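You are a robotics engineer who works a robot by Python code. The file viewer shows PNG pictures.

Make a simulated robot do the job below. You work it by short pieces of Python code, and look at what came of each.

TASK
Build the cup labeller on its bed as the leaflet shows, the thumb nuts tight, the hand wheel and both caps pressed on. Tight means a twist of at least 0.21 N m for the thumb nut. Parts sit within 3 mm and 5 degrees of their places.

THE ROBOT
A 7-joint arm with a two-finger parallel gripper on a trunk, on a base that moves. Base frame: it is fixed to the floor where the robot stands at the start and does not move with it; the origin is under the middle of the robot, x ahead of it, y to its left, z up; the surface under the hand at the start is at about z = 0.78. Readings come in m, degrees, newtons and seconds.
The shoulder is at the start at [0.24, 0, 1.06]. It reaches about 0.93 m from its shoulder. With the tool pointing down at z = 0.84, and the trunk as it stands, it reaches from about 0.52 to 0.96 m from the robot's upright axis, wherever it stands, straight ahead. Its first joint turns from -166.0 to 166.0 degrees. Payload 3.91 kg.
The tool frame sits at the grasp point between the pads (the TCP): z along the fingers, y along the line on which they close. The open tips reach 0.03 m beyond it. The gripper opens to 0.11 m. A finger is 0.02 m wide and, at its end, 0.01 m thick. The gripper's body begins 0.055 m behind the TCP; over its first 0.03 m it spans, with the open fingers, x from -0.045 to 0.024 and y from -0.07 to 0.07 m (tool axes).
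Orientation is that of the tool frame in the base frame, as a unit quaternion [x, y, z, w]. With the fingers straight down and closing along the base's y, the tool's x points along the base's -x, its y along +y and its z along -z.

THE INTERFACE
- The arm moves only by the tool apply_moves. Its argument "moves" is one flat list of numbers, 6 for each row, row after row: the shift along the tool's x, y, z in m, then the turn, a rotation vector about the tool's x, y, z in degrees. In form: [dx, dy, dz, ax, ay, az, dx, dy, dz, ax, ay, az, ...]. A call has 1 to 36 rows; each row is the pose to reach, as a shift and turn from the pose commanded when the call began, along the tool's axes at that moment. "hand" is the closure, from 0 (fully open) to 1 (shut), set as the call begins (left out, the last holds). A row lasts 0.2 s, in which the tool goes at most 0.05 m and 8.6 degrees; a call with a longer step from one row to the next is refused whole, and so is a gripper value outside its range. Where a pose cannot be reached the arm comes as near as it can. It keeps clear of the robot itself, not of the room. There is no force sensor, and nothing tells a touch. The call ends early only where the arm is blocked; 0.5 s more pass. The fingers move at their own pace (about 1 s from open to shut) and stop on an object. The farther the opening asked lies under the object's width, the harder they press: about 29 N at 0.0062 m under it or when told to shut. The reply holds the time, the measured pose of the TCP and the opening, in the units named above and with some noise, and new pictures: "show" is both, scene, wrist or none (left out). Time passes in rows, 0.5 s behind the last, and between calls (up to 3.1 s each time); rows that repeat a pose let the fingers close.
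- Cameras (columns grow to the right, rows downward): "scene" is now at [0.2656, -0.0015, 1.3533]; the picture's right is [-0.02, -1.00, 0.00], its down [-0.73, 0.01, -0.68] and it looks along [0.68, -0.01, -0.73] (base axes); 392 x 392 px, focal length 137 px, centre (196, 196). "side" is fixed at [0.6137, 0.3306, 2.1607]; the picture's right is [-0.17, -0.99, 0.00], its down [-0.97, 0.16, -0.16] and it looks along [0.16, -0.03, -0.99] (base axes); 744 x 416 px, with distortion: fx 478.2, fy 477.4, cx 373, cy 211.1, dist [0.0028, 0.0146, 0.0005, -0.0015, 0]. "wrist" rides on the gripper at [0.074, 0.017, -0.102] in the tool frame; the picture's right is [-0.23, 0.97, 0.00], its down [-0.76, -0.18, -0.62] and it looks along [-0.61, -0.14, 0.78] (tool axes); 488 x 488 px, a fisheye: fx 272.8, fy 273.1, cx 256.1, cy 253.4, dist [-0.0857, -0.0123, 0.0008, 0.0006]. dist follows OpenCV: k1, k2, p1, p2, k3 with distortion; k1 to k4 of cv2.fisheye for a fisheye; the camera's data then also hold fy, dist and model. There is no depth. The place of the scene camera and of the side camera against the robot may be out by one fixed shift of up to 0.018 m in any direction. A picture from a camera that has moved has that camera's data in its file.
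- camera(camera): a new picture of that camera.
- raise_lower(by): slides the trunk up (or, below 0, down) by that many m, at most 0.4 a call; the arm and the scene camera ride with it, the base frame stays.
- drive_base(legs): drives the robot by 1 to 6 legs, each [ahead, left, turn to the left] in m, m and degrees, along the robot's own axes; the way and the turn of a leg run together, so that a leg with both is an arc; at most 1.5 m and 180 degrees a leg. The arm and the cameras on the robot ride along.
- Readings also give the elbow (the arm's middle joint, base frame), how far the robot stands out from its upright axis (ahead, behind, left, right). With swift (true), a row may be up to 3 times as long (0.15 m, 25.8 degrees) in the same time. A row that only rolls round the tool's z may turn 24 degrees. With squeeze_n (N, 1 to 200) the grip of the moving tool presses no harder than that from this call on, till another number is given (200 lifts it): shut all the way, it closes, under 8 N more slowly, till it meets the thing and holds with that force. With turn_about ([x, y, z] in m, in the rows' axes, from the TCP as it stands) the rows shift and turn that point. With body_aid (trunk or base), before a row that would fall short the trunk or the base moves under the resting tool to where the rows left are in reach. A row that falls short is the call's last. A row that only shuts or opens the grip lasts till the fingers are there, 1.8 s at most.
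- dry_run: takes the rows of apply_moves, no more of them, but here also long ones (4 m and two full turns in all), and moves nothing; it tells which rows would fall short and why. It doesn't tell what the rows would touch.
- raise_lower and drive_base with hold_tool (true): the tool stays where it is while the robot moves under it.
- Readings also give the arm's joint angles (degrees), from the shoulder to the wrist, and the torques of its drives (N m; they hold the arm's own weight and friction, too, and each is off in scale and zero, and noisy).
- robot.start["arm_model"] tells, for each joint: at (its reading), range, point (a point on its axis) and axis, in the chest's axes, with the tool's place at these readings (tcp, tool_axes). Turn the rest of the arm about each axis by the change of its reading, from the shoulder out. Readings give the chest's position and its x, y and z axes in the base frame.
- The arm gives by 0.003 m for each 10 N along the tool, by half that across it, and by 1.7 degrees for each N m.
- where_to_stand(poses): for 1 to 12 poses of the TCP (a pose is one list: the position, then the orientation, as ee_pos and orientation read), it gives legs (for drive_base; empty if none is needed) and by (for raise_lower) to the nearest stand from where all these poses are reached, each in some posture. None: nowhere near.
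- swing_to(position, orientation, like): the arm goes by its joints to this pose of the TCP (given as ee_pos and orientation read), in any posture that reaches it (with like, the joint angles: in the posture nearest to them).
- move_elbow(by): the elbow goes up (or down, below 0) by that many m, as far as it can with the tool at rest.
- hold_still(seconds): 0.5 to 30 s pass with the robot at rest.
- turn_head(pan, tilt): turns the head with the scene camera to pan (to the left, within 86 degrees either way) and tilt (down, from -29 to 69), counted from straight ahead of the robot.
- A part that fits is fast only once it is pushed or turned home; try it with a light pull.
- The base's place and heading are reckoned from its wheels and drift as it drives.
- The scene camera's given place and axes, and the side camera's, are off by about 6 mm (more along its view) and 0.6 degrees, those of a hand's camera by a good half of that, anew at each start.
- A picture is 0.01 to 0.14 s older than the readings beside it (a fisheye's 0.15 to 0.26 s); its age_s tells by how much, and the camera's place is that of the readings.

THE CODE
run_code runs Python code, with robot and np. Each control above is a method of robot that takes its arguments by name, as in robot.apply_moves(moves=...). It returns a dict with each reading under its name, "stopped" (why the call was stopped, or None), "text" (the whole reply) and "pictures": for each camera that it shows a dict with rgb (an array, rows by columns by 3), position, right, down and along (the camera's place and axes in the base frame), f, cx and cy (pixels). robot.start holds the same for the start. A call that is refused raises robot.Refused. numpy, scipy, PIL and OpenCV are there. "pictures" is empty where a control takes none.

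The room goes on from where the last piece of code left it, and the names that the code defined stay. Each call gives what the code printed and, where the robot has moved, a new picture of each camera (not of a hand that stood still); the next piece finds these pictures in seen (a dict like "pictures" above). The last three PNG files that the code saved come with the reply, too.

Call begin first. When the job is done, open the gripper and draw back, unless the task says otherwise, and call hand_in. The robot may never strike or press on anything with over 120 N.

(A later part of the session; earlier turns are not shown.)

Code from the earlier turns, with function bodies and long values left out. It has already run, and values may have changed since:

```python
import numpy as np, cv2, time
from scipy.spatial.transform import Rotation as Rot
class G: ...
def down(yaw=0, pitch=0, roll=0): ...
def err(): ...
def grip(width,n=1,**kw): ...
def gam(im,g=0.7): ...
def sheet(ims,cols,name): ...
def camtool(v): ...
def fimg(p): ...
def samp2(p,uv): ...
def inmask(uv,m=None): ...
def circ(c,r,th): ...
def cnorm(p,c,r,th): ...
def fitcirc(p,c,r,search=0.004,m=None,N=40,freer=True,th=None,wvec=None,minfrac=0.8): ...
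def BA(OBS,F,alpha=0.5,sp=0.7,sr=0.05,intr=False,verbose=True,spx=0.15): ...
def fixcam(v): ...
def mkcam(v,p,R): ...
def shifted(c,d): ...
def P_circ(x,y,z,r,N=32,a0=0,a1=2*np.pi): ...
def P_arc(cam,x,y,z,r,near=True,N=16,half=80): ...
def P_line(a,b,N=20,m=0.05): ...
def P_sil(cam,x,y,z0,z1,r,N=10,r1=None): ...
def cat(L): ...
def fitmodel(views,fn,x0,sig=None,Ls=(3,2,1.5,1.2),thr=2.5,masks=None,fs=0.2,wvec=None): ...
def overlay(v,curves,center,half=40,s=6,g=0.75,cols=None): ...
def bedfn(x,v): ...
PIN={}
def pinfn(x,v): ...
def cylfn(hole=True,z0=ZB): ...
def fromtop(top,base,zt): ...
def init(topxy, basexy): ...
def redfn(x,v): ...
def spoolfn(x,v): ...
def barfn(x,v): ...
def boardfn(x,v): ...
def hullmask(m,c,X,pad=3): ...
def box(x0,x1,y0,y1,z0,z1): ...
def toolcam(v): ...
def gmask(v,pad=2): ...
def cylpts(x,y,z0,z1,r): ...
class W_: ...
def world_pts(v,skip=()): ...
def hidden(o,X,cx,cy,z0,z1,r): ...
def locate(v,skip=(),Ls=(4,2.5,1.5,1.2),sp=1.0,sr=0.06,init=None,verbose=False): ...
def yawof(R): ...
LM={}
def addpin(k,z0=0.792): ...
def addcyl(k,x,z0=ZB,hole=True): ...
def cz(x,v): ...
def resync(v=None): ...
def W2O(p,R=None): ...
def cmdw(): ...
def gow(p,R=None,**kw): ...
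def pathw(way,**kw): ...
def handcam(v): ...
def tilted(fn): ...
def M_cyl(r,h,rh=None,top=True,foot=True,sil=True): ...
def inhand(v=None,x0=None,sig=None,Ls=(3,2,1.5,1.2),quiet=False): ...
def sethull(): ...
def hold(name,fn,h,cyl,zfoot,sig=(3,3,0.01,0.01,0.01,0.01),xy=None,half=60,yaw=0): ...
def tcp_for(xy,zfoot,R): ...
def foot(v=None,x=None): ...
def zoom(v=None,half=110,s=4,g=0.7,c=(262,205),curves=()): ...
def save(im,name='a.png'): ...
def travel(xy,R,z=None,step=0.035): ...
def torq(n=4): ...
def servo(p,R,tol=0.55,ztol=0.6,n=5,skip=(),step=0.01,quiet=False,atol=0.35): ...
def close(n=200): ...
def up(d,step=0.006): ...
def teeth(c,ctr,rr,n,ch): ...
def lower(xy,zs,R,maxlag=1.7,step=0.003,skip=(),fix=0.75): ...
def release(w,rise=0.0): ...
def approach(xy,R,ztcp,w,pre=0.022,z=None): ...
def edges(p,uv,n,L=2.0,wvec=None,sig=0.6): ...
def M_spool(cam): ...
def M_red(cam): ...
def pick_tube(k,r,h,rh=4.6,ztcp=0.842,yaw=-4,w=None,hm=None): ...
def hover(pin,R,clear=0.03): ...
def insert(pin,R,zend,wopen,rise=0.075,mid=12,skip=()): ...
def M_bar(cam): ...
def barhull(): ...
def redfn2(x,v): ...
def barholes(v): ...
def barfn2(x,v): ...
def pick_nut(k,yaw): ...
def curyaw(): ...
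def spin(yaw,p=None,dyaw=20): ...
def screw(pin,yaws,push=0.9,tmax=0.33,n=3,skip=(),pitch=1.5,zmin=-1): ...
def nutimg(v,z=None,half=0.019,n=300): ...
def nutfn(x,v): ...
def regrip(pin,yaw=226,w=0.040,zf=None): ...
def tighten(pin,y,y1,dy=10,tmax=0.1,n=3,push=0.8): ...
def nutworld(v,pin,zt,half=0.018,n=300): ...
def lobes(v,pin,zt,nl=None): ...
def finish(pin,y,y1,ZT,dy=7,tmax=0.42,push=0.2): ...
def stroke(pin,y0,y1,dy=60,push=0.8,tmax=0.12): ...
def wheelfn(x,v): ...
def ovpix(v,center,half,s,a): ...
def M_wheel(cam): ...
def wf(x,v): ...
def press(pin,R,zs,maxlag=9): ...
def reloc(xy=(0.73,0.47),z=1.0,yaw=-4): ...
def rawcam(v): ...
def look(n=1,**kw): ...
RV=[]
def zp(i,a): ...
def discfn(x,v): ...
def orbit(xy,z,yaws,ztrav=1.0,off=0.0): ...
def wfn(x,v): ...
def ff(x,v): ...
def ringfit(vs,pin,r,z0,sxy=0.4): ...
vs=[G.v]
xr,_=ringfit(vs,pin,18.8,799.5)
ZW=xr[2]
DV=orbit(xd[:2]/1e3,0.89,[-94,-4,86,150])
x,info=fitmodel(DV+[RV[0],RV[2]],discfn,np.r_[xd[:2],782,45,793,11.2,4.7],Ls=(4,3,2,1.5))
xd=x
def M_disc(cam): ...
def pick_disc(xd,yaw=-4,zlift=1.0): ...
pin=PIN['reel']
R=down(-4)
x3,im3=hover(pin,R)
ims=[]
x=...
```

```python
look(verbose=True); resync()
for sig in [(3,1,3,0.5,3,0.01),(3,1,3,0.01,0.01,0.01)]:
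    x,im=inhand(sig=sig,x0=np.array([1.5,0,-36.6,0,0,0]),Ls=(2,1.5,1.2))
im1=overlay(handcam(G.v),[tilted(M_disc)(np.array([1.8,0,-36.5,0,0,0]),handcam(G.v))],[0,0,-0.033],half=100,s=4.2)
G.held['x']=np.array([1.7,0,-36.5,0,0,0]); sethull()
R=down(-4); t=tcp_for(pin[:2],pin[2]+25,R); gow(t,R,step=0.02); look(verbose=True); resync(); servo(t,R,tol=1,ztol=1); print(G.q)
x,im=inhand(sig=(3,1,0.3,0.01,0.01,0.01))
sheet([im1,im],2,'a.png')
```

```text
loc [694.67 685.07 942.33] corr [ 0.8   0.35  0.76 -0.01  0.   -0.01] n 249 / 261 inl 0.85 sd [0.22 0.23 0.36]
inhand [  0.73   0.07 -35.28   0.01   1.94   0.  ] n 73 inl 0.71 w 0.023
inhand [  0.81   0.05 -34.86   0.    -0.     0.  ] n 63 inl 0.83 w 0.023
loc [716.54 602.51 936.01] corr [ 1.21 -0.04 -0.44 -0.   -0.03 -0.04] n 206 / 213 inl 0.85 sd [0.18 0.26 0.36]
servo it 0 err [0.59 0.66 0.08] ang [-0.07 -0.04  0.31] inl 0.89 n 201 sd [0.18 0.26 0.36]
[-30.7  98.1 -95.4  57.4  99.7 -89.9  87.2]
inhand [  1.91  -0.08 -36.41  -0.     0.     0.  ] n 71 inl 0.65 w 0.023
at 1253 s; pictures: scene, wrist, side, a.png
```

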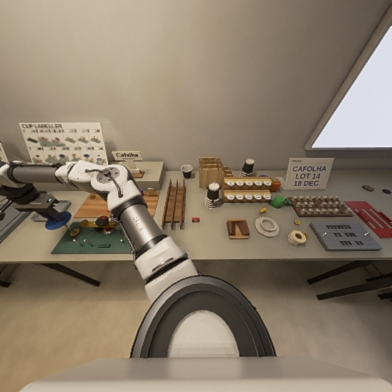

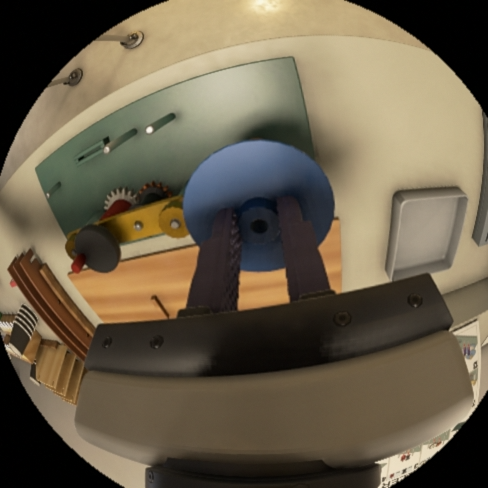

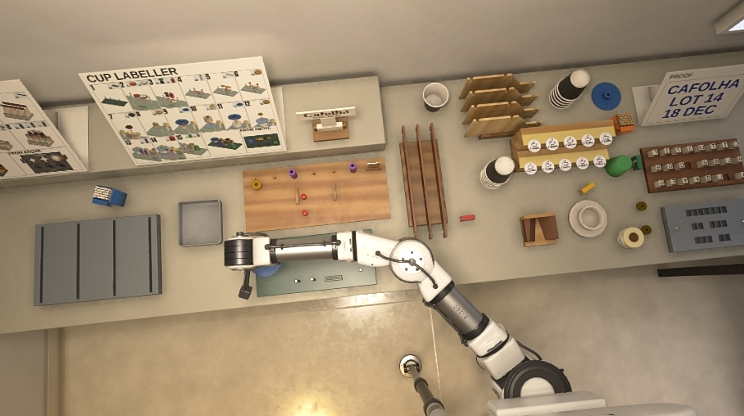

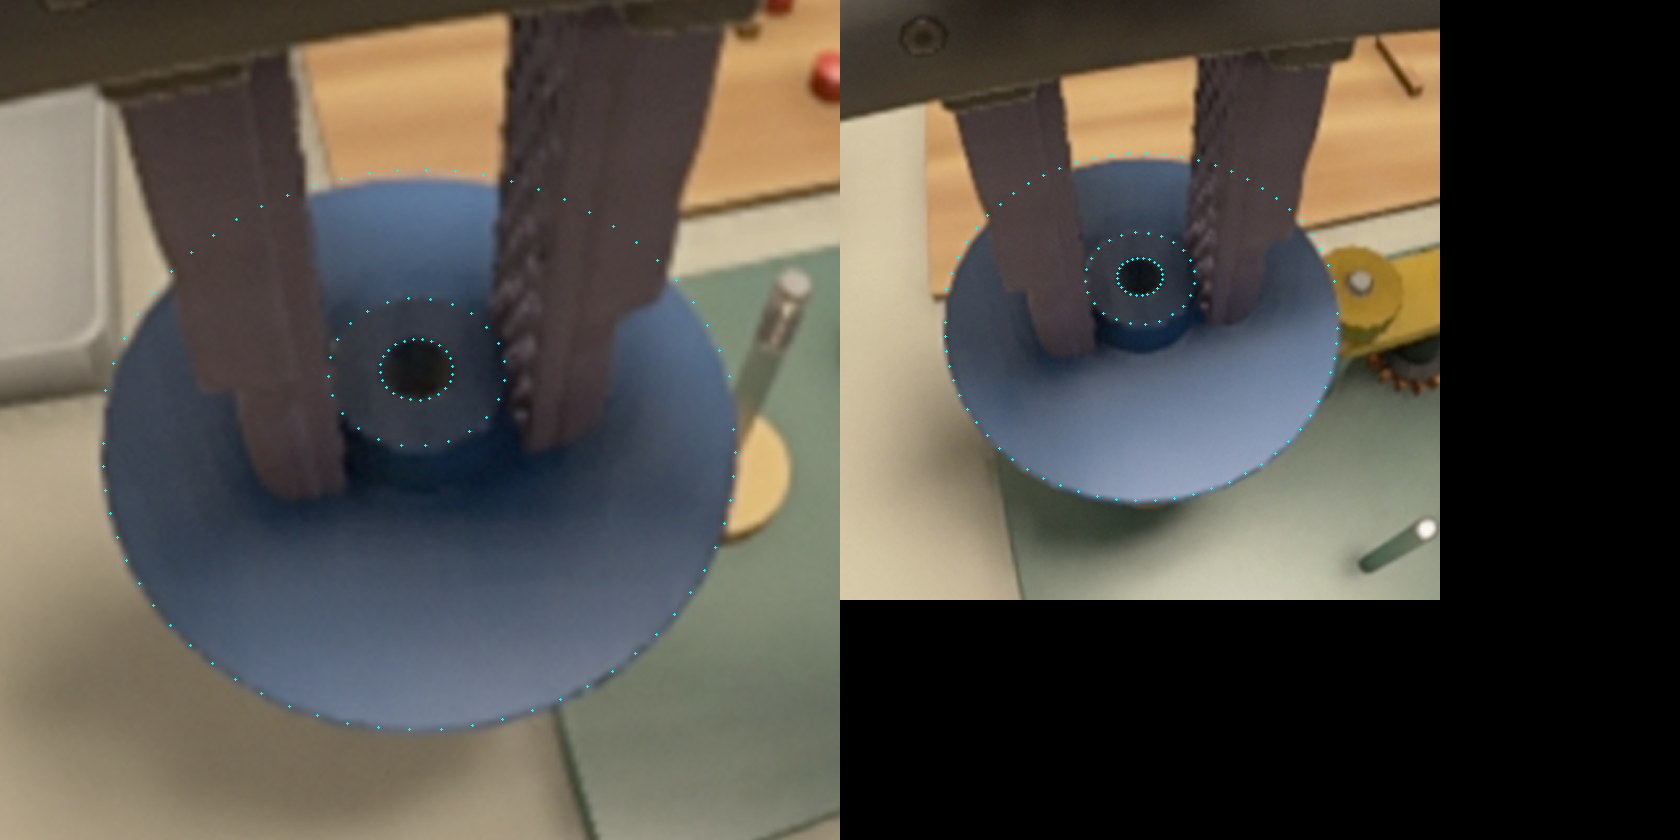

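```python
G.held['x']=np.array([1.25,0,-35.8,0,0,0]); sethull()
ok,ims=insert(pin,R,ZW+0.4,0.034,rise=0.09,mid=15)
sheet(ims,3,'a.png')
```

```text
servo it 1 err [-0.45  0.17 -0.18] ang [-0.03 -0.02  0.29] inl 0.87 n 203 sd [0.15 0.24 0.33]
foot z 874.4 err [-0.42  0.32 -0.55] ang [-0.09 -0.03  0.27] w 0.023 tq [ 0.34 21.44  7.78 -0.99 -0.04 -0.01 -0.06] inl 0.84
foot z 871.4 err [-0.18  0.28 -0.78] ang [-0.12 -0.03  0.3 ] w 0.023 tq [-0.3  21.55  8.1  -1.02  0.21 -0.02 -0.1 ] inl 0.86
foot z 867.4 err [-0.35  0.21 -0.91] ang [-0.12 -0.21  0.25] w 0.023 tq [-0.97 20.81  8.29  0.16  0.51  0.23 -0.06] inl 0.87
foot z 852.4 err [-0.28  0.02  4.07] ang [-0.11 -0.12  0.27] w 0.023 tq [-1.12 17.1   6.02  0.08  0.23  0.62 -0.11] inl 0.86
LAG
at 1261 s; pictures: scene, wrist, side, a.png
```

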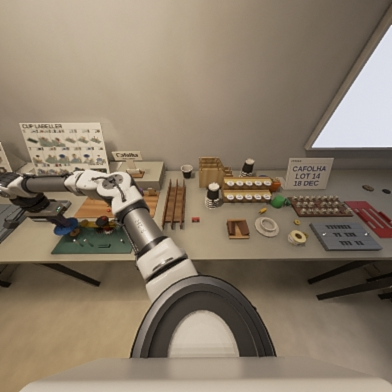

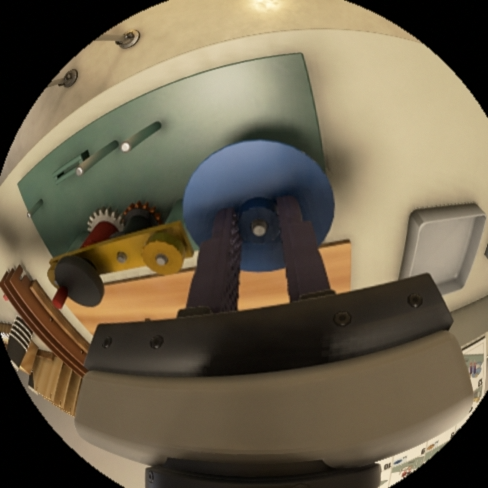

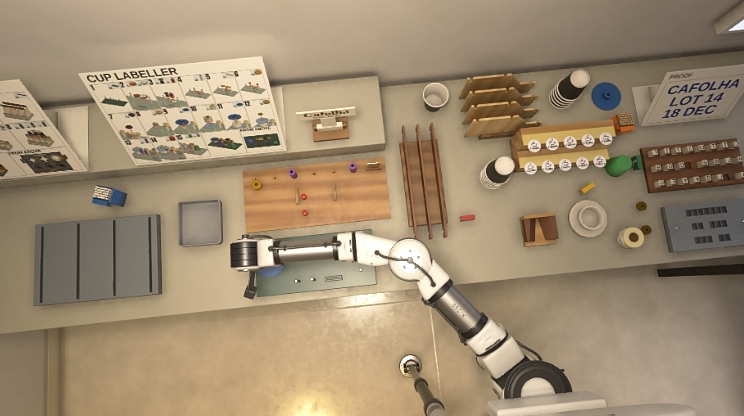

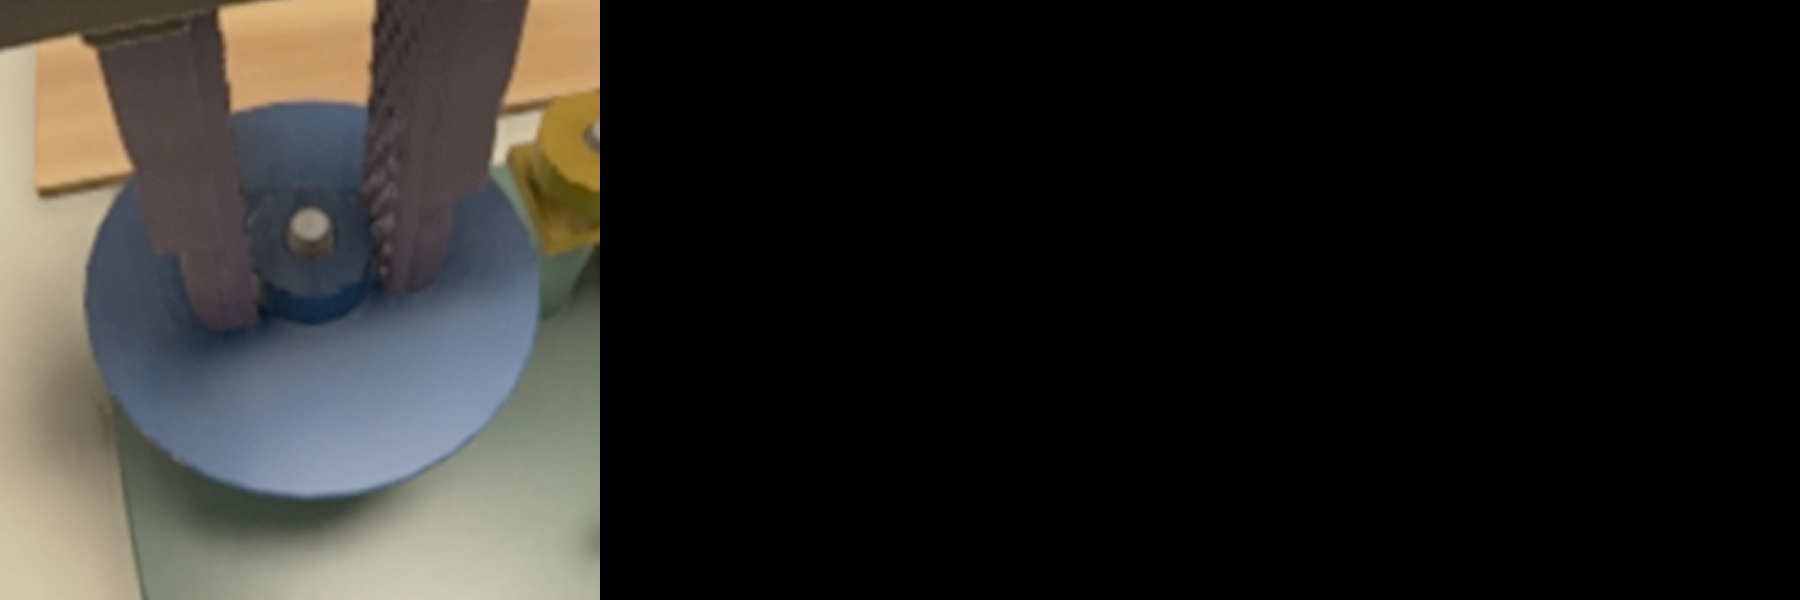

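```python
lib13 = r'''
AM=robot.start['arm_model']
def fk(q,r=None):
    r=r or G.r
    Rc=np.array(r['chest axes']).T; pc=np.array(r['chest position'])
    Rt=np.eye(3); tt=np.zeros(3); A=[]; Pp=[]
    for i in range(7):
        a=Rt@np.array(AM['axis'][i]); p=Rt@np.array(AM['point'][i])+tt; A.append(Rc@a); Pp.append(Rc@p+pc)
        M=Rot.from_rotvec(a/np.linalg.norm(a)*np.radians(q[i]-AM['at'][i])).as_matrix()
        Rt=M@Rt; tt=M@(tt-p)+p
    return np.array(A),np.array(Pp),Rc@(Rt@np.array(AM['tcp'])+tt)+pc
def sideforce(T,T0=(0,-0.03),drop=0.03):
    A,Pp,tcp=fk(G.q); p=tcp-[0,0,drop]
    J=np.array([np.cross(A[i],p-Pp[i])[:2] for i in (4,5)])
    return -np.linalg.solve(J,np.array(T[4:6])-T0)   # force of the world on the tool (x,y)
'''
open('lib13.py','w').write(lib13); exec(lib13)
print(fk(G.q)[2],G.p); print('stuck force',sideforce(torq(3)))
t=tcp_for(pin[:2],860,R); gow(t,R,step=0.003); v=look(); T=torq(3); print((v['tcp']-t)*1e3,T,sideforce(T))
x,im=inhand(sig=(3,1,3,0.5,3,0.01)); save(im)
```

```text
[0.7223 0.5916 0.8929] [0.722  0.5926 0.8923]
stuck force [ 0.7273 -3.0877]
[-0.3436 -0.022  -0.5638] [-1.4367 21.09    8.3733  0.03    0.5933  0.2133 -0.03  ] [ 2.4056 -1.2928]
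inhand [  1.68  -0.09 -36.58  -0.54   1.62   0.  ] n 74 inl 0.72 w 0.023
at 1266 s; pictures: scene, wrist, side, a.png
```

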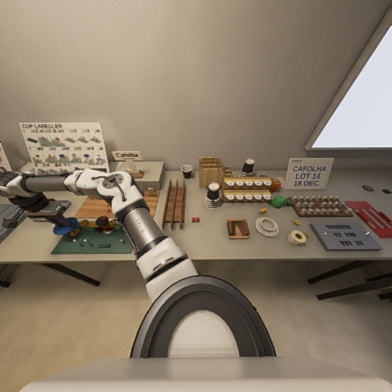

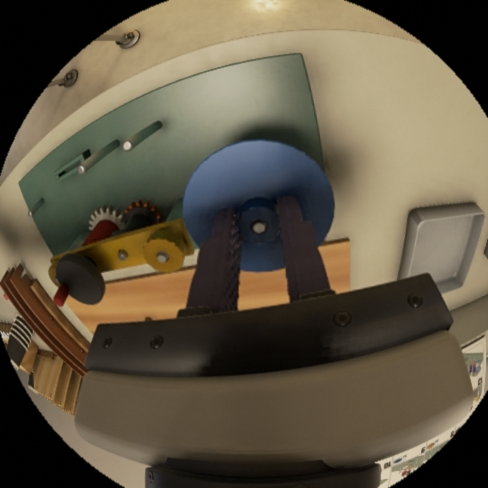

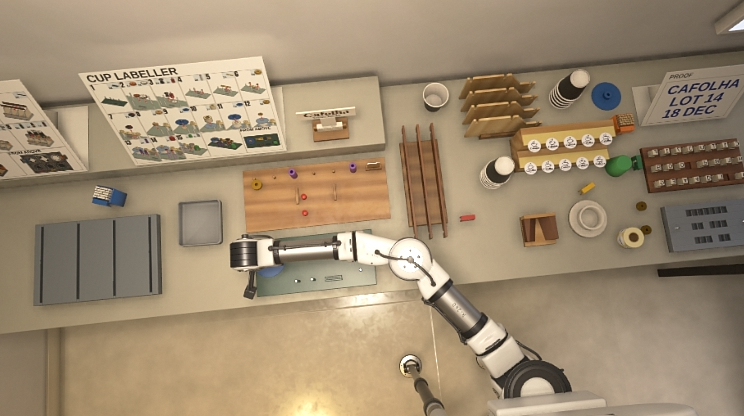

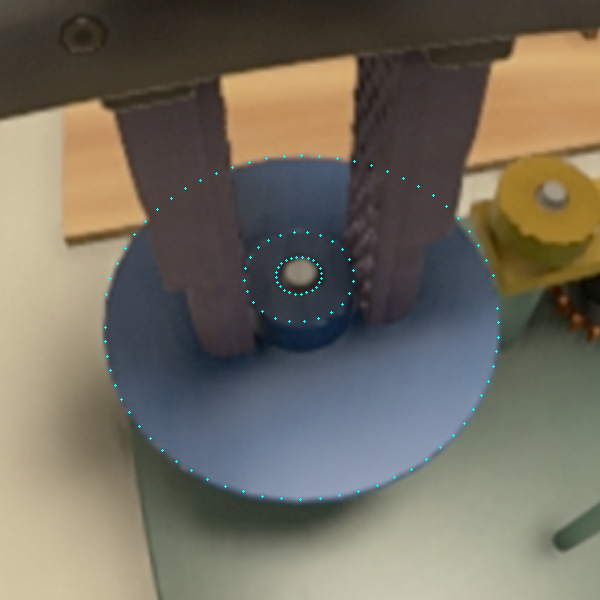

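```python
def lower_f(xy,z0,z1,R,dz=2.5,maxlag=1.7,T0=(0,-0.03),tries=6):
    xy=np.array(xy,float); z=z0; n=0; k=0
    while True:
        t=tcp_for(xy,z,R); gow(t,R,step=0.003); v=look(); e=(v['tcp']-t)*1e3; F=sideforce(torq(2),T0)
        print('z %.1f'%z,'aim',xy.round(2),'err',e.round(2),'F',F.round(1),'inl %.2f'%v['fit']['inl'])
        big=np.linalg.norm(F)>1.3
        if big: xy+=np.clip(F*0.2,-0.6,0.6)
        if e[2]>maxlag and z>z1+1:
            n+=1
            if n>tries: return False,xy
            z+=e[2]+2; continue
        if big and k<2: k+=1; continue
        k=0
        if z<=z1: return True,xy
        z=max(z1,z-(dz(z) if callable(dz) else dz))
ok,xy=lower_f(pin[:2]+[0.6,-0.3],860,ZW+0.4,R,dz=lambda z:2.5 if z>850 or z<806 else 8)
save(zoom(half=110,s=3))
```

```text
z 860.0 aim [721.14 601.27] err [-0.65  0.65 -0.02] F [ 0.3 -0.5] inl 0.83
z 857.5 aim [721.14 601.27] err [-0.48  0.74 -0.92] F [-0.  0.] inl 0.86
z 855.0 aim [721.14 601.27] err [-0.48  0.36  1.78] F [ 0.  -0.2] inl 0.85
z 858.8 aim [721.14 601.27] err [-0.79 -0.1   0.2 ] F [-0.2 -0. ] inl 0.83
z 856.3 aim [721.14 601.27] err [-0.75  0.1   0.11] F [ 0.  -0.1] inl 0.87
z 853.8 aim [721.14 601.27] err [-0.79  0.07  2.59] F [ 0.1 -0.3] inl 0.88
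z 858.4 aim [721.14 601.27] err [-0.68 -0.03  0.27] F [-0.1 -0. ] inl 0.83
z 855.9 aim [721.14 601.27] err [-0.7   0.28  0.15] F [0.2 0. ] inl 0.87
z 853.4 aim [721.14 601.27] err [-0.77  0.25  2.58] F [ 0.2 -0.3] inl 0.89
z 857.9 aim [721.14 601.27] err [-0.74  0.48 -1.1 ] F [ 1.6 -1.1] inl 0.82
z 857.9 aim [721.45 601.04] err [-1.03  0.74 -1.12] F [ 0.2 -0.4] inl 0.82
z 855.4 aim [721.45 601.04] err [-1.03  0.73  0.81] F [ 0.2 -0.5] inl 0.87
z 852.9 aim [721.45 601.04] err [-1.14  0.68  3.41] F [ 0.3 -0.8] inl 0.86
z 858.4 aim [721.45 601.04] err [-1.01  0.77 -1.17] F [ 0.1 -0.1] inl 0.88
z 855.9 aim [721.45 601.04] err [-0.98  0.32  0.75] F [ 0.1 -0.1] inl 0.85
z 853.4 aim [721.45 601.04] err [-1.01  0.23  3.33] F [ 0.3 -0.2] inl 0.82
z 858.7 aim [721.45 601.04] err [-0.69  0.21 -0.13] F [-0.1 -0.1] inl 0.82
z 856.2 aim [721.45 601.04] err [-0.83  0.62 -1.17] F [-0.1  0.1] inl 0.87
z 853.7 aim [721.45 601.04] err [-0.88  0.38 -0.55] F [ 0.1 -0.1] inl 0.89
z 851.2 aim [721.45 601.04] err [-0.93  0.72 -0.51] F [ 0.1 -0.3] inl 0.86
z 848.7 aim [721.45 601.04] err [-0.85  0.42 -0.73] F [-0.  0.] inl 0.81
z 840.7 aim [721.45 601.04] err [-0.69  0.21 -1.39] F [ 0.  -0.1] inl 0.88
z 832.7 aim [721.45 601.04] err [-0.59  0.28 -1.04] F [ 0.1 -0. ] inl 0.90
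z 824.7 aim [721.45 601.04] err [-0.37  0.46 -0.05] F [-0.2 -0.2] inl 0.83
z 816.7 aim [721.45 601.04] err [-0.4   0.47 -0.9 ] F [-0.2 -0. ] inl 0.87
z 808.7 aim [721.45 601.04] err [-0.53  0.53 -0.8 ] F [-0.1 -0.1] inl 0.83
z 800.7 aim [721.45 601.04] err [-0.68  0.81 -0.08] F [-0.4 -0. ] inl 0.87
z 800.2 aim [721.45 601.04] err [-0.68  0.7   0.46] F [ 0.1 -0.1] inl 0.88
at 1324 s; pictures: scene, wrist, side, a.png
```

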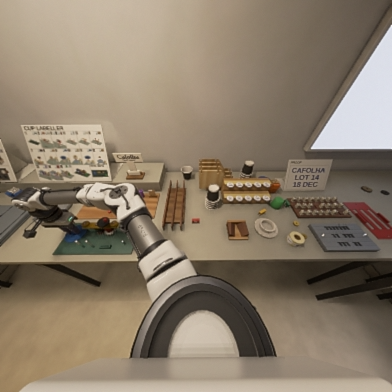

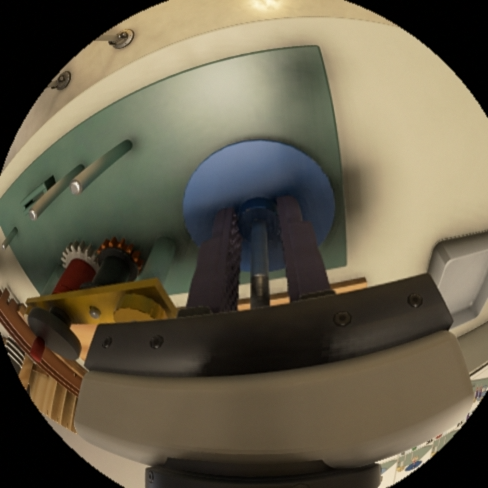

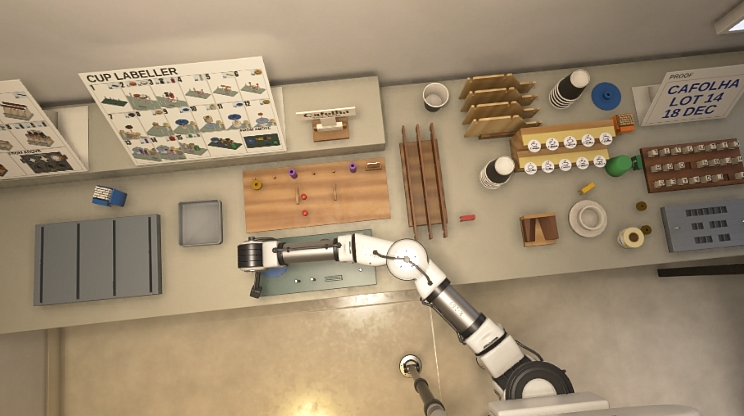

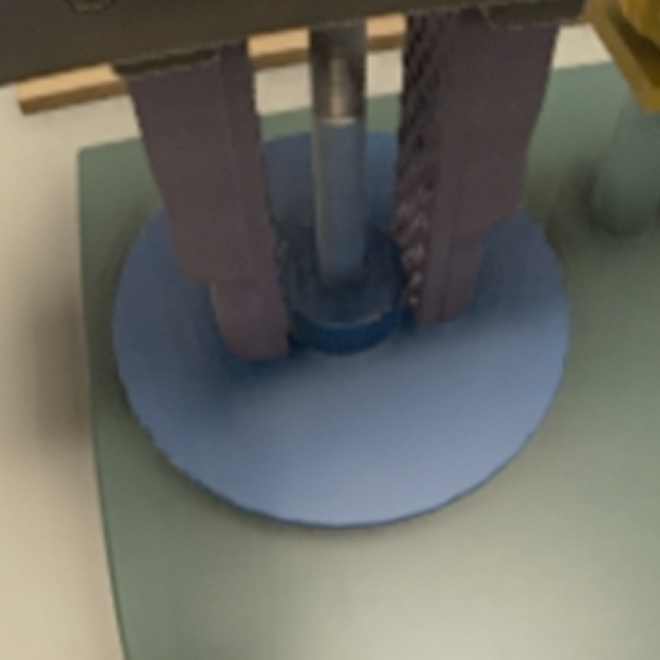

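```python
release(0.034); look(); resync(); up(0.09,0.01); vs=[look(verbose=True)]; spin(86); vs.append(look(verbose=True))
x,info=fitmodel(vs,tilted(M_disc),np.r_[pin[:2],ZW,0,0,0],sig=(1,1,3,1,1,0.01)); print('disc1',x.round(2),info['inl']); D1=x
ims=[overlay(v,[tilted(M_disc)(x,v)],np.r_[x[:2],805]/1e3,half=72,s=3) for v in vs]
addpin('reel',0.817); LM['disc1']=dict(cyl=[(pin[0]/1e3,pin[1]/1e3,0.79,0.803,0.046)],fn=lambda v,x=x:tilted(lambda cam:cat([P_arc(cam,0,0,0.003,0.0452,False,30,88),P_arc(cam,0,0,0.0005,0.0452,True,36,88)]))(x,v))
grip(0.09); spin(-4,[0.70,0.55,1.0]); spin(-4,[0.70,0.0,1.0])
LV=orbit([0.6085,-0.412],0.905,[-110,-40,40,110])
def rollfn(x,v):
    cx,cy,zt,r,rb,z0=np.array(x)/1e3; cam=v['position']
    return cat([P_circ(cx,cy,zt,r,48),P_sil(cam,cx,cy,z0+0.002,zt-0.002,r,6),P_arc(cam,cx,cy,z0,r,True,16,60),P_arc(cam,cx,cy,zt,rb,True,12,70)])
x,info=fitmodel(LV+[RV[2]],rollfn,[608.5,-412,819,30,12.5,779],Ls=(4,3,2,1.5)); print('roll',x.round(2),info['inl'],info['sd'].round(2)); xr=x
sheet(ims+[overlay(v,[rollfn(x,v)],np.r_[x[:2],805]/1e3,half=72,s=3) for v in LV],3,'a.png')
```

```text
loc [718.82 601.39 926.25] corr [ 0.28  0.17 -0.3   0.03 -0.05 -0.06] n 243 / 255 inl 0.83 sd [0.17 0.18 0.28]
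loc [719.06 601.08 925.7 ] corr [ 0.01 -0.39 -0.44 -0.    0.04  0.03] n 474 / 492 inl 0.84 sd [0.14 0.13 0.16]
disc1 [720.62 601.46 798.48  -0.78  -0.24  -0.  ] 0.5536723163841808
roll [ 610.7  -411.98  818.38   28.66   12.68  780.6 ] 0.49870801033591733 [0.05 0.05 0.12 0.04 0.08 0.65]
at 1356 s; pictures: scene, wrist, side, a.png
```

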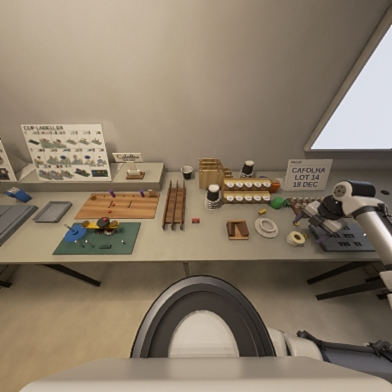

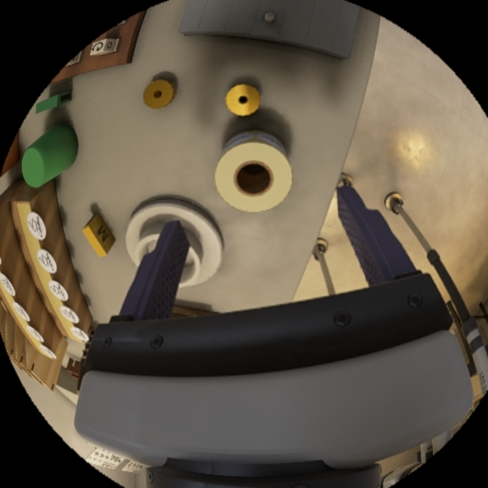

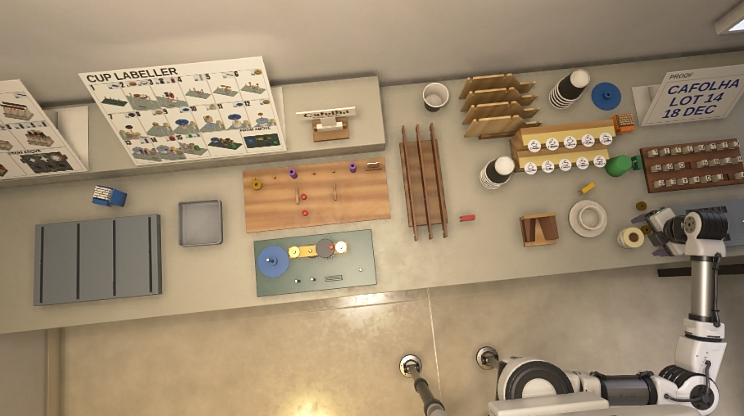

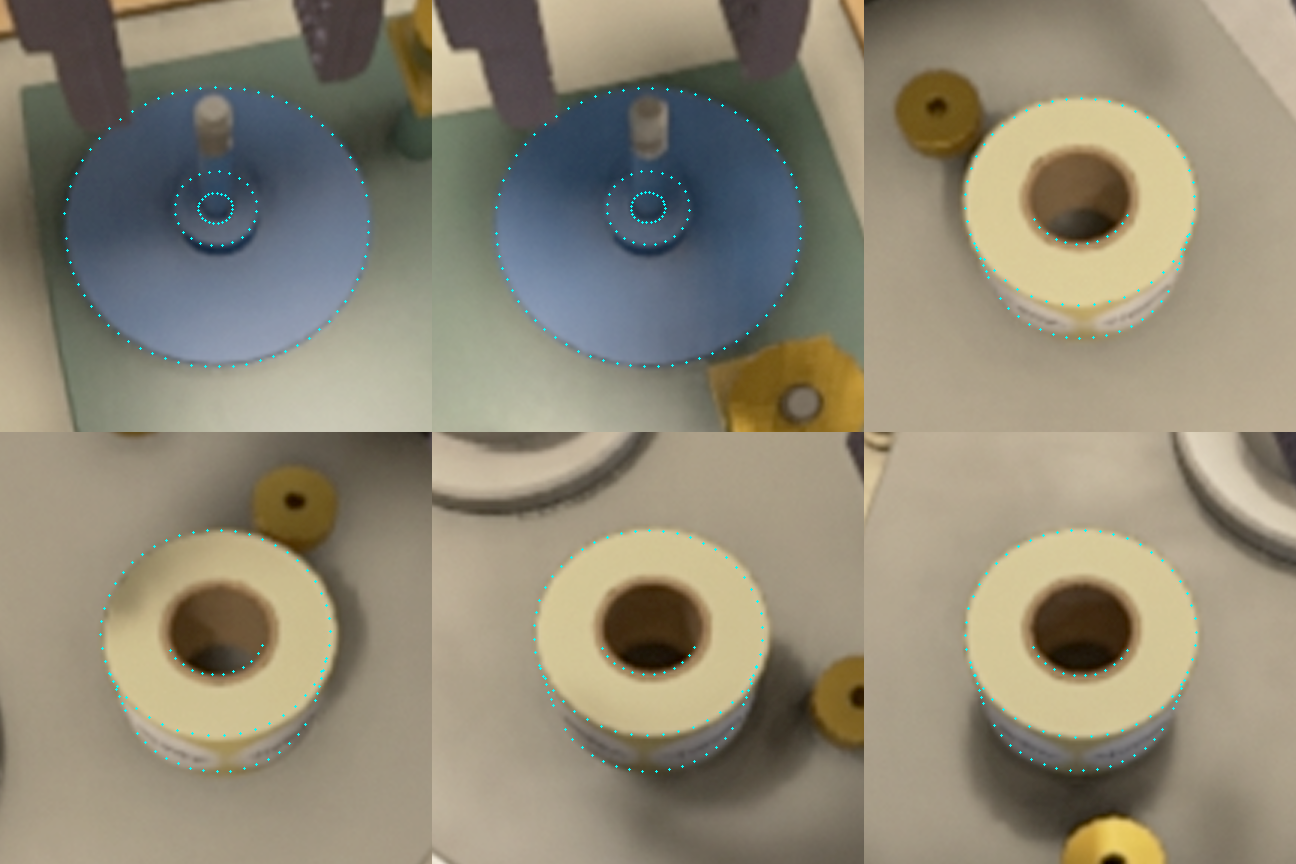

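```python
ZTAB=780.0; HR=xr[2]-ZTAB
def M_roll(cam): return cat([P_circ(0,0,HR/1e3,0.0287,48),P_arc(cam,0,0,0,0.0287,True,20,60),P_arc(cam,0,0,HR/1e3,0.0127,True,12,70)])
LM['roll']=dict(fn=lambda v,x=np.r_[xr[:2],ZTAB,0,0,0]:tilted(M_roll)(x,v))
R=down(86); spin(86); grip(0.072)
servo([xr[0]/1e3,xr[1]/1e3,0.862],R,step=0.012,tol=0.8,ztol=1)
v=servo([xr[0]/1e3,xr[1]/1e3,0.823],R,step=0.008,ztol=0.9); print(v['fit']['x'].round(2),G.r['joint torques'])
close(15); look(verbose=True); del LM['roll']
hold('roll',M_roll,HR,[(0,HR,29.5)],ZTAB,xy=xr[:2],sig=(1,0.3,0.1,0.3,0.6,0.01),half=90)
x1,im1=inhand()
up(0.02); p=cmdw()[0]; gow([p[0],p[1],1.01],None,step=0.02); look(verbose=True); x2,im2=inhand()
pin=PIN['reel']
spin(86,[0.68,0.0,1.01]); spin(86,[0.70,0.4,1.01]); spin(86,[pin[0]/1e3,pin[1]/1e3,1.0]); look(verbose=True); resync()
x3,im3=hover(pin,R)
sheet([im1,im2,im3],3,'a.png')
```

```text
servo it 2 err [ 0.37 -0.31  0.13] ang [ 0.18  0.06 -0.2 ] inl 0.78 n 80 sd [0.12 0.19 0.34]
servo it 5 err [-0.34 -0.16 -0.43] ang [ 0.28  0.09 -0.17] inl 0.67 n 61 sd [0.11 0.27 0.32]
[ 0.68  0.03  0.01  0.    0.   -0.  ] [0.46, 16.77, 9.14, 1.12, -0.03, -0.06, -0.05]
closed w 0.0573 []
loc [ 610.57 -412.15  822.59] corr [ 0.87  0.01 -0.02  0.    0.01 -0.  ] n 59 / 65 inl 0.64 sd [0.13 0.24 0.31]
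expected in hand [ -0.04  -0.21 -42.59]
inhand [ -0.18  -0.23 -42.6   -0.31   0.59  -0.  ] n 56 inl 0.70 w 0.0573
no landmarks; reading [ 610.6 -411.1 1010.6]
inhand [ -1.26   0.15 -41.88   0.09   1.49  -0.  ] n 61 inl 0.75 w 0.0573
loc [ 722.69  601.45 1001.07] corr [-0.51  0.69  0.7   0.05 -0.   -0.04] n 534 / 547 inl 0.82 sd [0.21 0.23 0.23]
servo it 0 err [-0.4   0.08  0.09] ang [ 0.16  0.05 -0.17] inl 0.83 n 475 sd [0.17 0.15 0.19]
inhand [ -1.21   0.24 -40.73  -0.12   0.43  -0.  ] n 64 inl 0.88 w 0.0573
at 1386 s; pictures: scene, wrist, side, a.png
```

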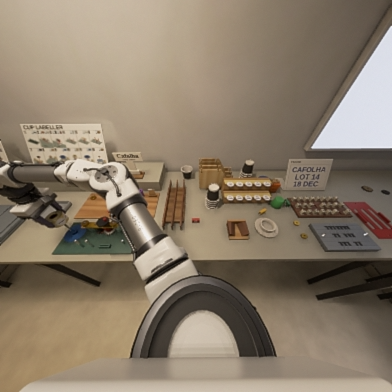

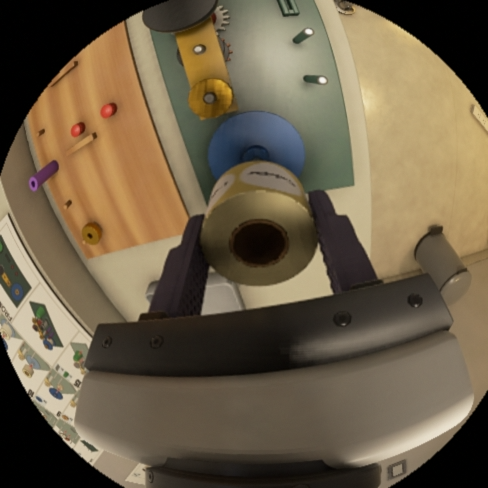

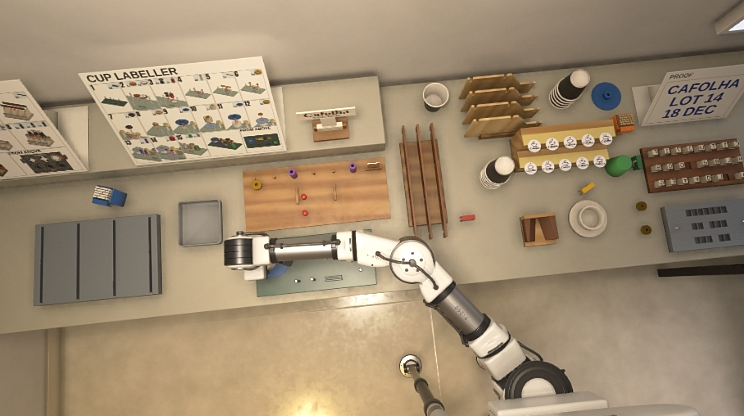

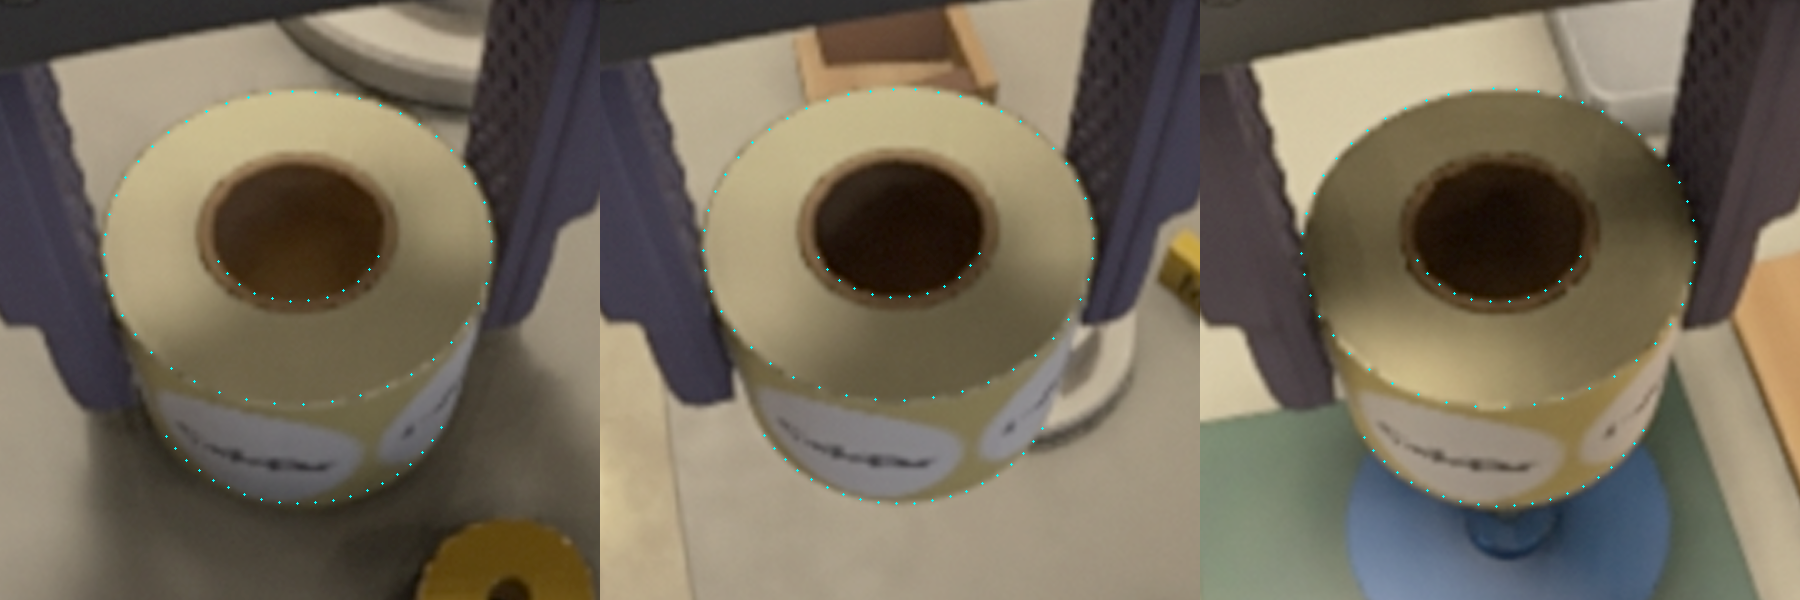

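```python
G.held['x']=np.array([-0.3,0,-42.3,0,0,0]); sethull()
ok=lower(pin[:2],[877,865,845,825],R,step=0.005)
servo(tcp_for(pin[:2],817,R),R,step=0.004)
ok=lower(pin[:2],[814,811.5,809,806,803.5,802.3],R)
ims=[zoom(half=110,s=2.7)]
if ok:
    release(0.070); look(); ims.append(zoom(half=110,s=2.7)); resync(); up(0.085,0.01); vs=[look(verbose=True)]; spin(-4); vs.append(look(verbose=True))
    xr2,fn=ringfit(vs,pin,28.8,841,sxy=1.5); ims.append(overlay(vs[1],[fn(xr2,vs[1])],np.r_[pin[:2],825]/1e3,half=75,s=4))
sheet(ims,3,'a.png')
```

```text
foot z 877.0 err [-0.4   0.21  0.5 ] ang [ 0.18  0.12 -0.17] w 0.0573 tq [ 0.42 22.06  7.43 -1.89  0.    0.05  0.04] inl 0.80
foot z 865.0 err [-0.48 -0.39  0.9 ] ang [ 0.16  0.14 -0.15] w 0.0573 tq [ 0.1  21.93  7.97 -1.76 -0.03 -0.04 -0.07] inl 0.81
foot z 845.0 err [-0.37 -0.25  0.94] ang [ 0.16  0.07 -0.18] w 0.0573 tq [ 0.41 21.11  7.52 -1.52 -0.03 -0.02 -0.08] inl 0.82
foot z 825.0 err [ 0.03 -0.38  0.92] ang [ 0.14  0.1  -0.19] w 0.0573 tq [-0.1  21.08  7.88 -1.38 -0.02 -0.06 -0.03] inl 0.79
servo it 1 err [-0.25 -0.13  0.48] ang [ 0.12  0.12 -0.18] inl 0.78 n 368 sd [0.11 0.08 0.13]
foot z 814.0 err [-0.23 -0.17  2.57] ang [ 0.08  0.05 -0.22] w 0.0573 tq [ 0.05 19.75  6.11 -1.36 -0.05  0.24  0.  ] inl 0.74
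LAG
at 1395 s; pictures: scene, wrist, side, a.png
```

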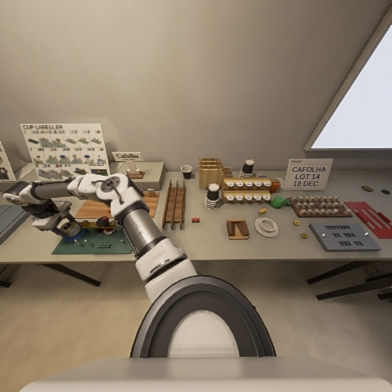

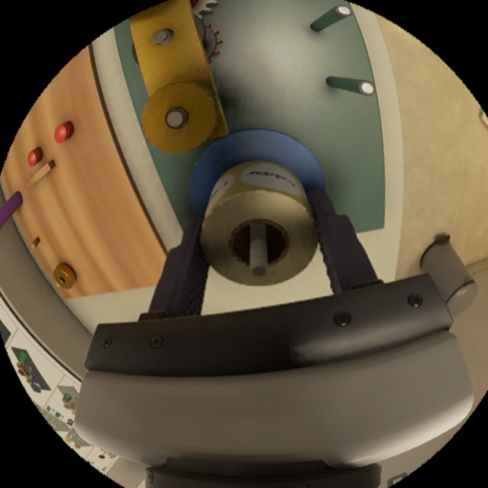

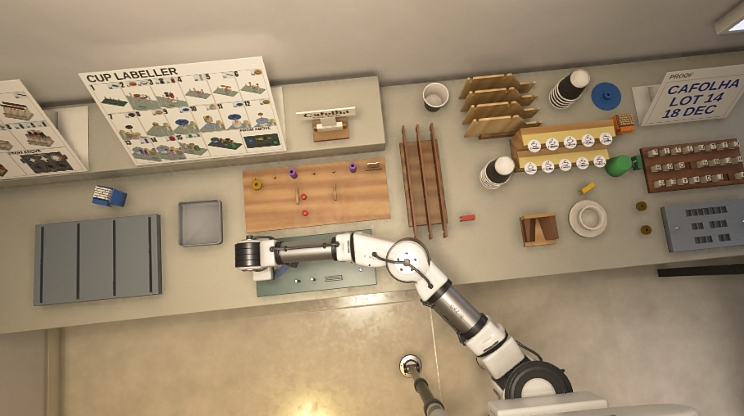

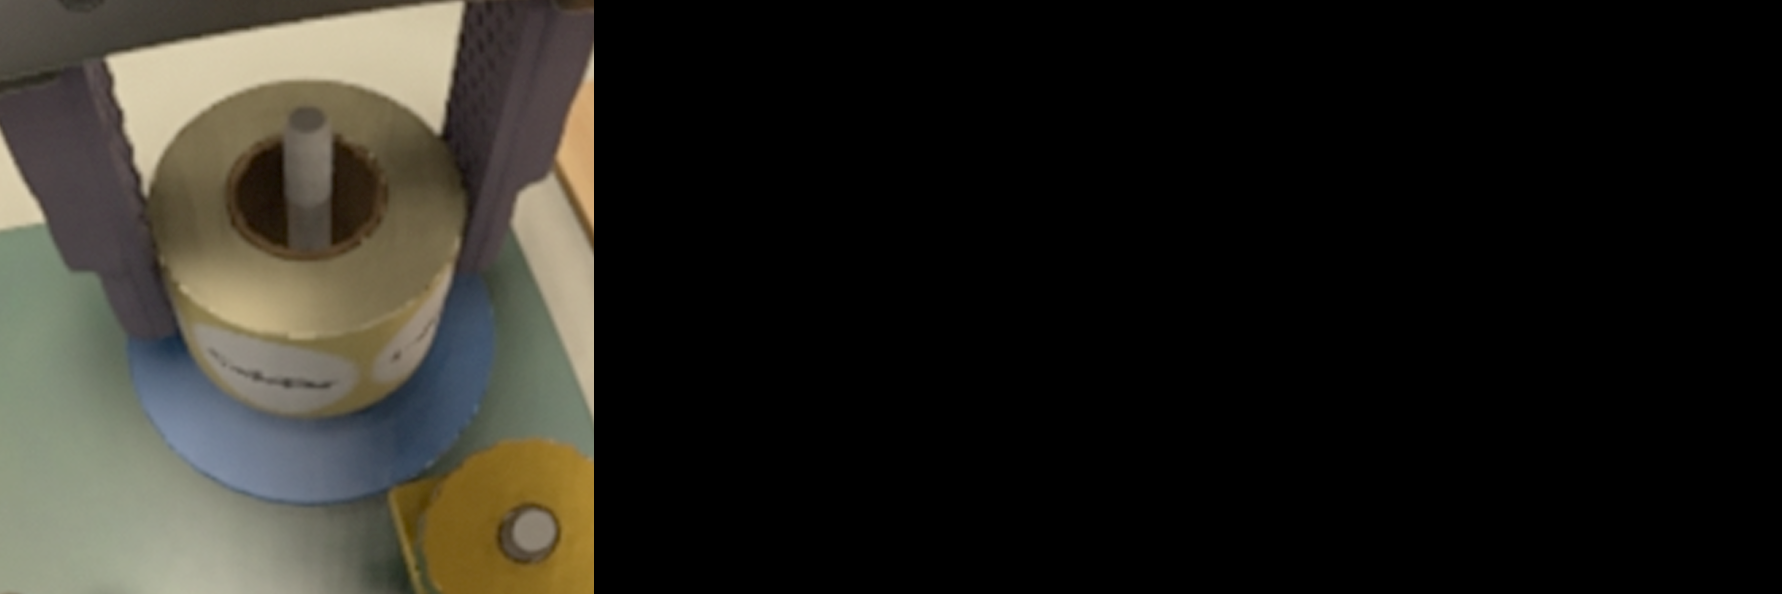

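```python
t=tcp_for(pin[:2],818.5,R); gow(t,R,step=0.003); v=look(n=3,skip=('disc1',),verbose=True); c=dict(v); c['mask']=gmask(v,1)
def M_roll2(r):
    return lambda cam: cat([P_circ(0,0,0,r/1e3,64),P_arc(cam,0,0,0,0.0127,True,14,70),P_arc(cam,0,0,0,0.0127,False,4,15)])
for r_ in (28.7,28.85,29.0):
    x,info=fitmodel([c],tilted(M_roll2(r_)),np.r_[pin[:2],857,0,0,0],sig=(3,3,3,0.01,0.01,0.01),Ls=(3,2,1.5,1.2)); print('r',r_,'top',x[:3].round(2),'vs pin',(x[:2]-pin[:2]).round(2),'rel tcp z %.2f'%(x[2]-v['tcp'][2]*1e3),round(info['inl'],2))
xt=x
def fb(x,v): return P_arc(v['position'],x[0]/1e3,x[1]/1e3,x[2]/1e3,0.02885,True,30,65)
for z in (815,816,817,818):
    x,info=fitmodel([c],fb,np.r_[pin[:2],z],sig=(3,3,0.001)); print('foot z',z,(x[:2]-pin[:2]).round(2),round(info['inl'],2))
def fd(x,v): return P_arc(v['position'],x[0]/1e3,x[1]/1e3,x[2]/1e3,x[3]/1e3,True,50,100)
for z in (799,800,801):
    x,info=fitmodel([c],fd,np.r_[pin[:2],z,45.2],sig=(3,3,0.001,1)); print('disc z',z,(x[:2]-pin[:2]).round(2),x[3].round(2),round(info['inl'],2))
save(overlay(c,[tilted(M_roll2(29))(xt,c),fd(x,c),pinfn(pin,c)],np.r_[pin[:2],835]/1e3,half=90,s=5))
```

```text
loc [720.42 602.77 859.93] corr [ 0.75 -0.36  0.04 -0.03  0.04  0.  ] n 348 / 359 inl 0.82 sd [0.11 0.08 0.13]
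r 28.7 top [720.09 601.88 857.43] vs pin [-0.45  0.31] rel tcp z -2.50 0.86
r 28.85 top [720.21 602.2  856.94] vs pin [-0.33  0.63] rel tcp z -2.99 0.86
r 29.0 top [720.33 602.52 856.45] vs pin [-0.22  0.95] rel tcp z -3.48 0.81
foot z 815 [0.37 1.72] 0.68
foot z 816 [-0.28  1.28] 0.85
foot z 817 [-0.33  0.99] 0.81
foot z 818 [-0.4  0.7] 0.85
disc z 799 [1.04 2.16] 45.99 0.69
disc z 800 [0.9  1.68] 45.71 0.69
disc z 801 [0.76 1.2 ] 45.43 0.69
at 1396 s; pictures: scene, wrist, side, a.png
```

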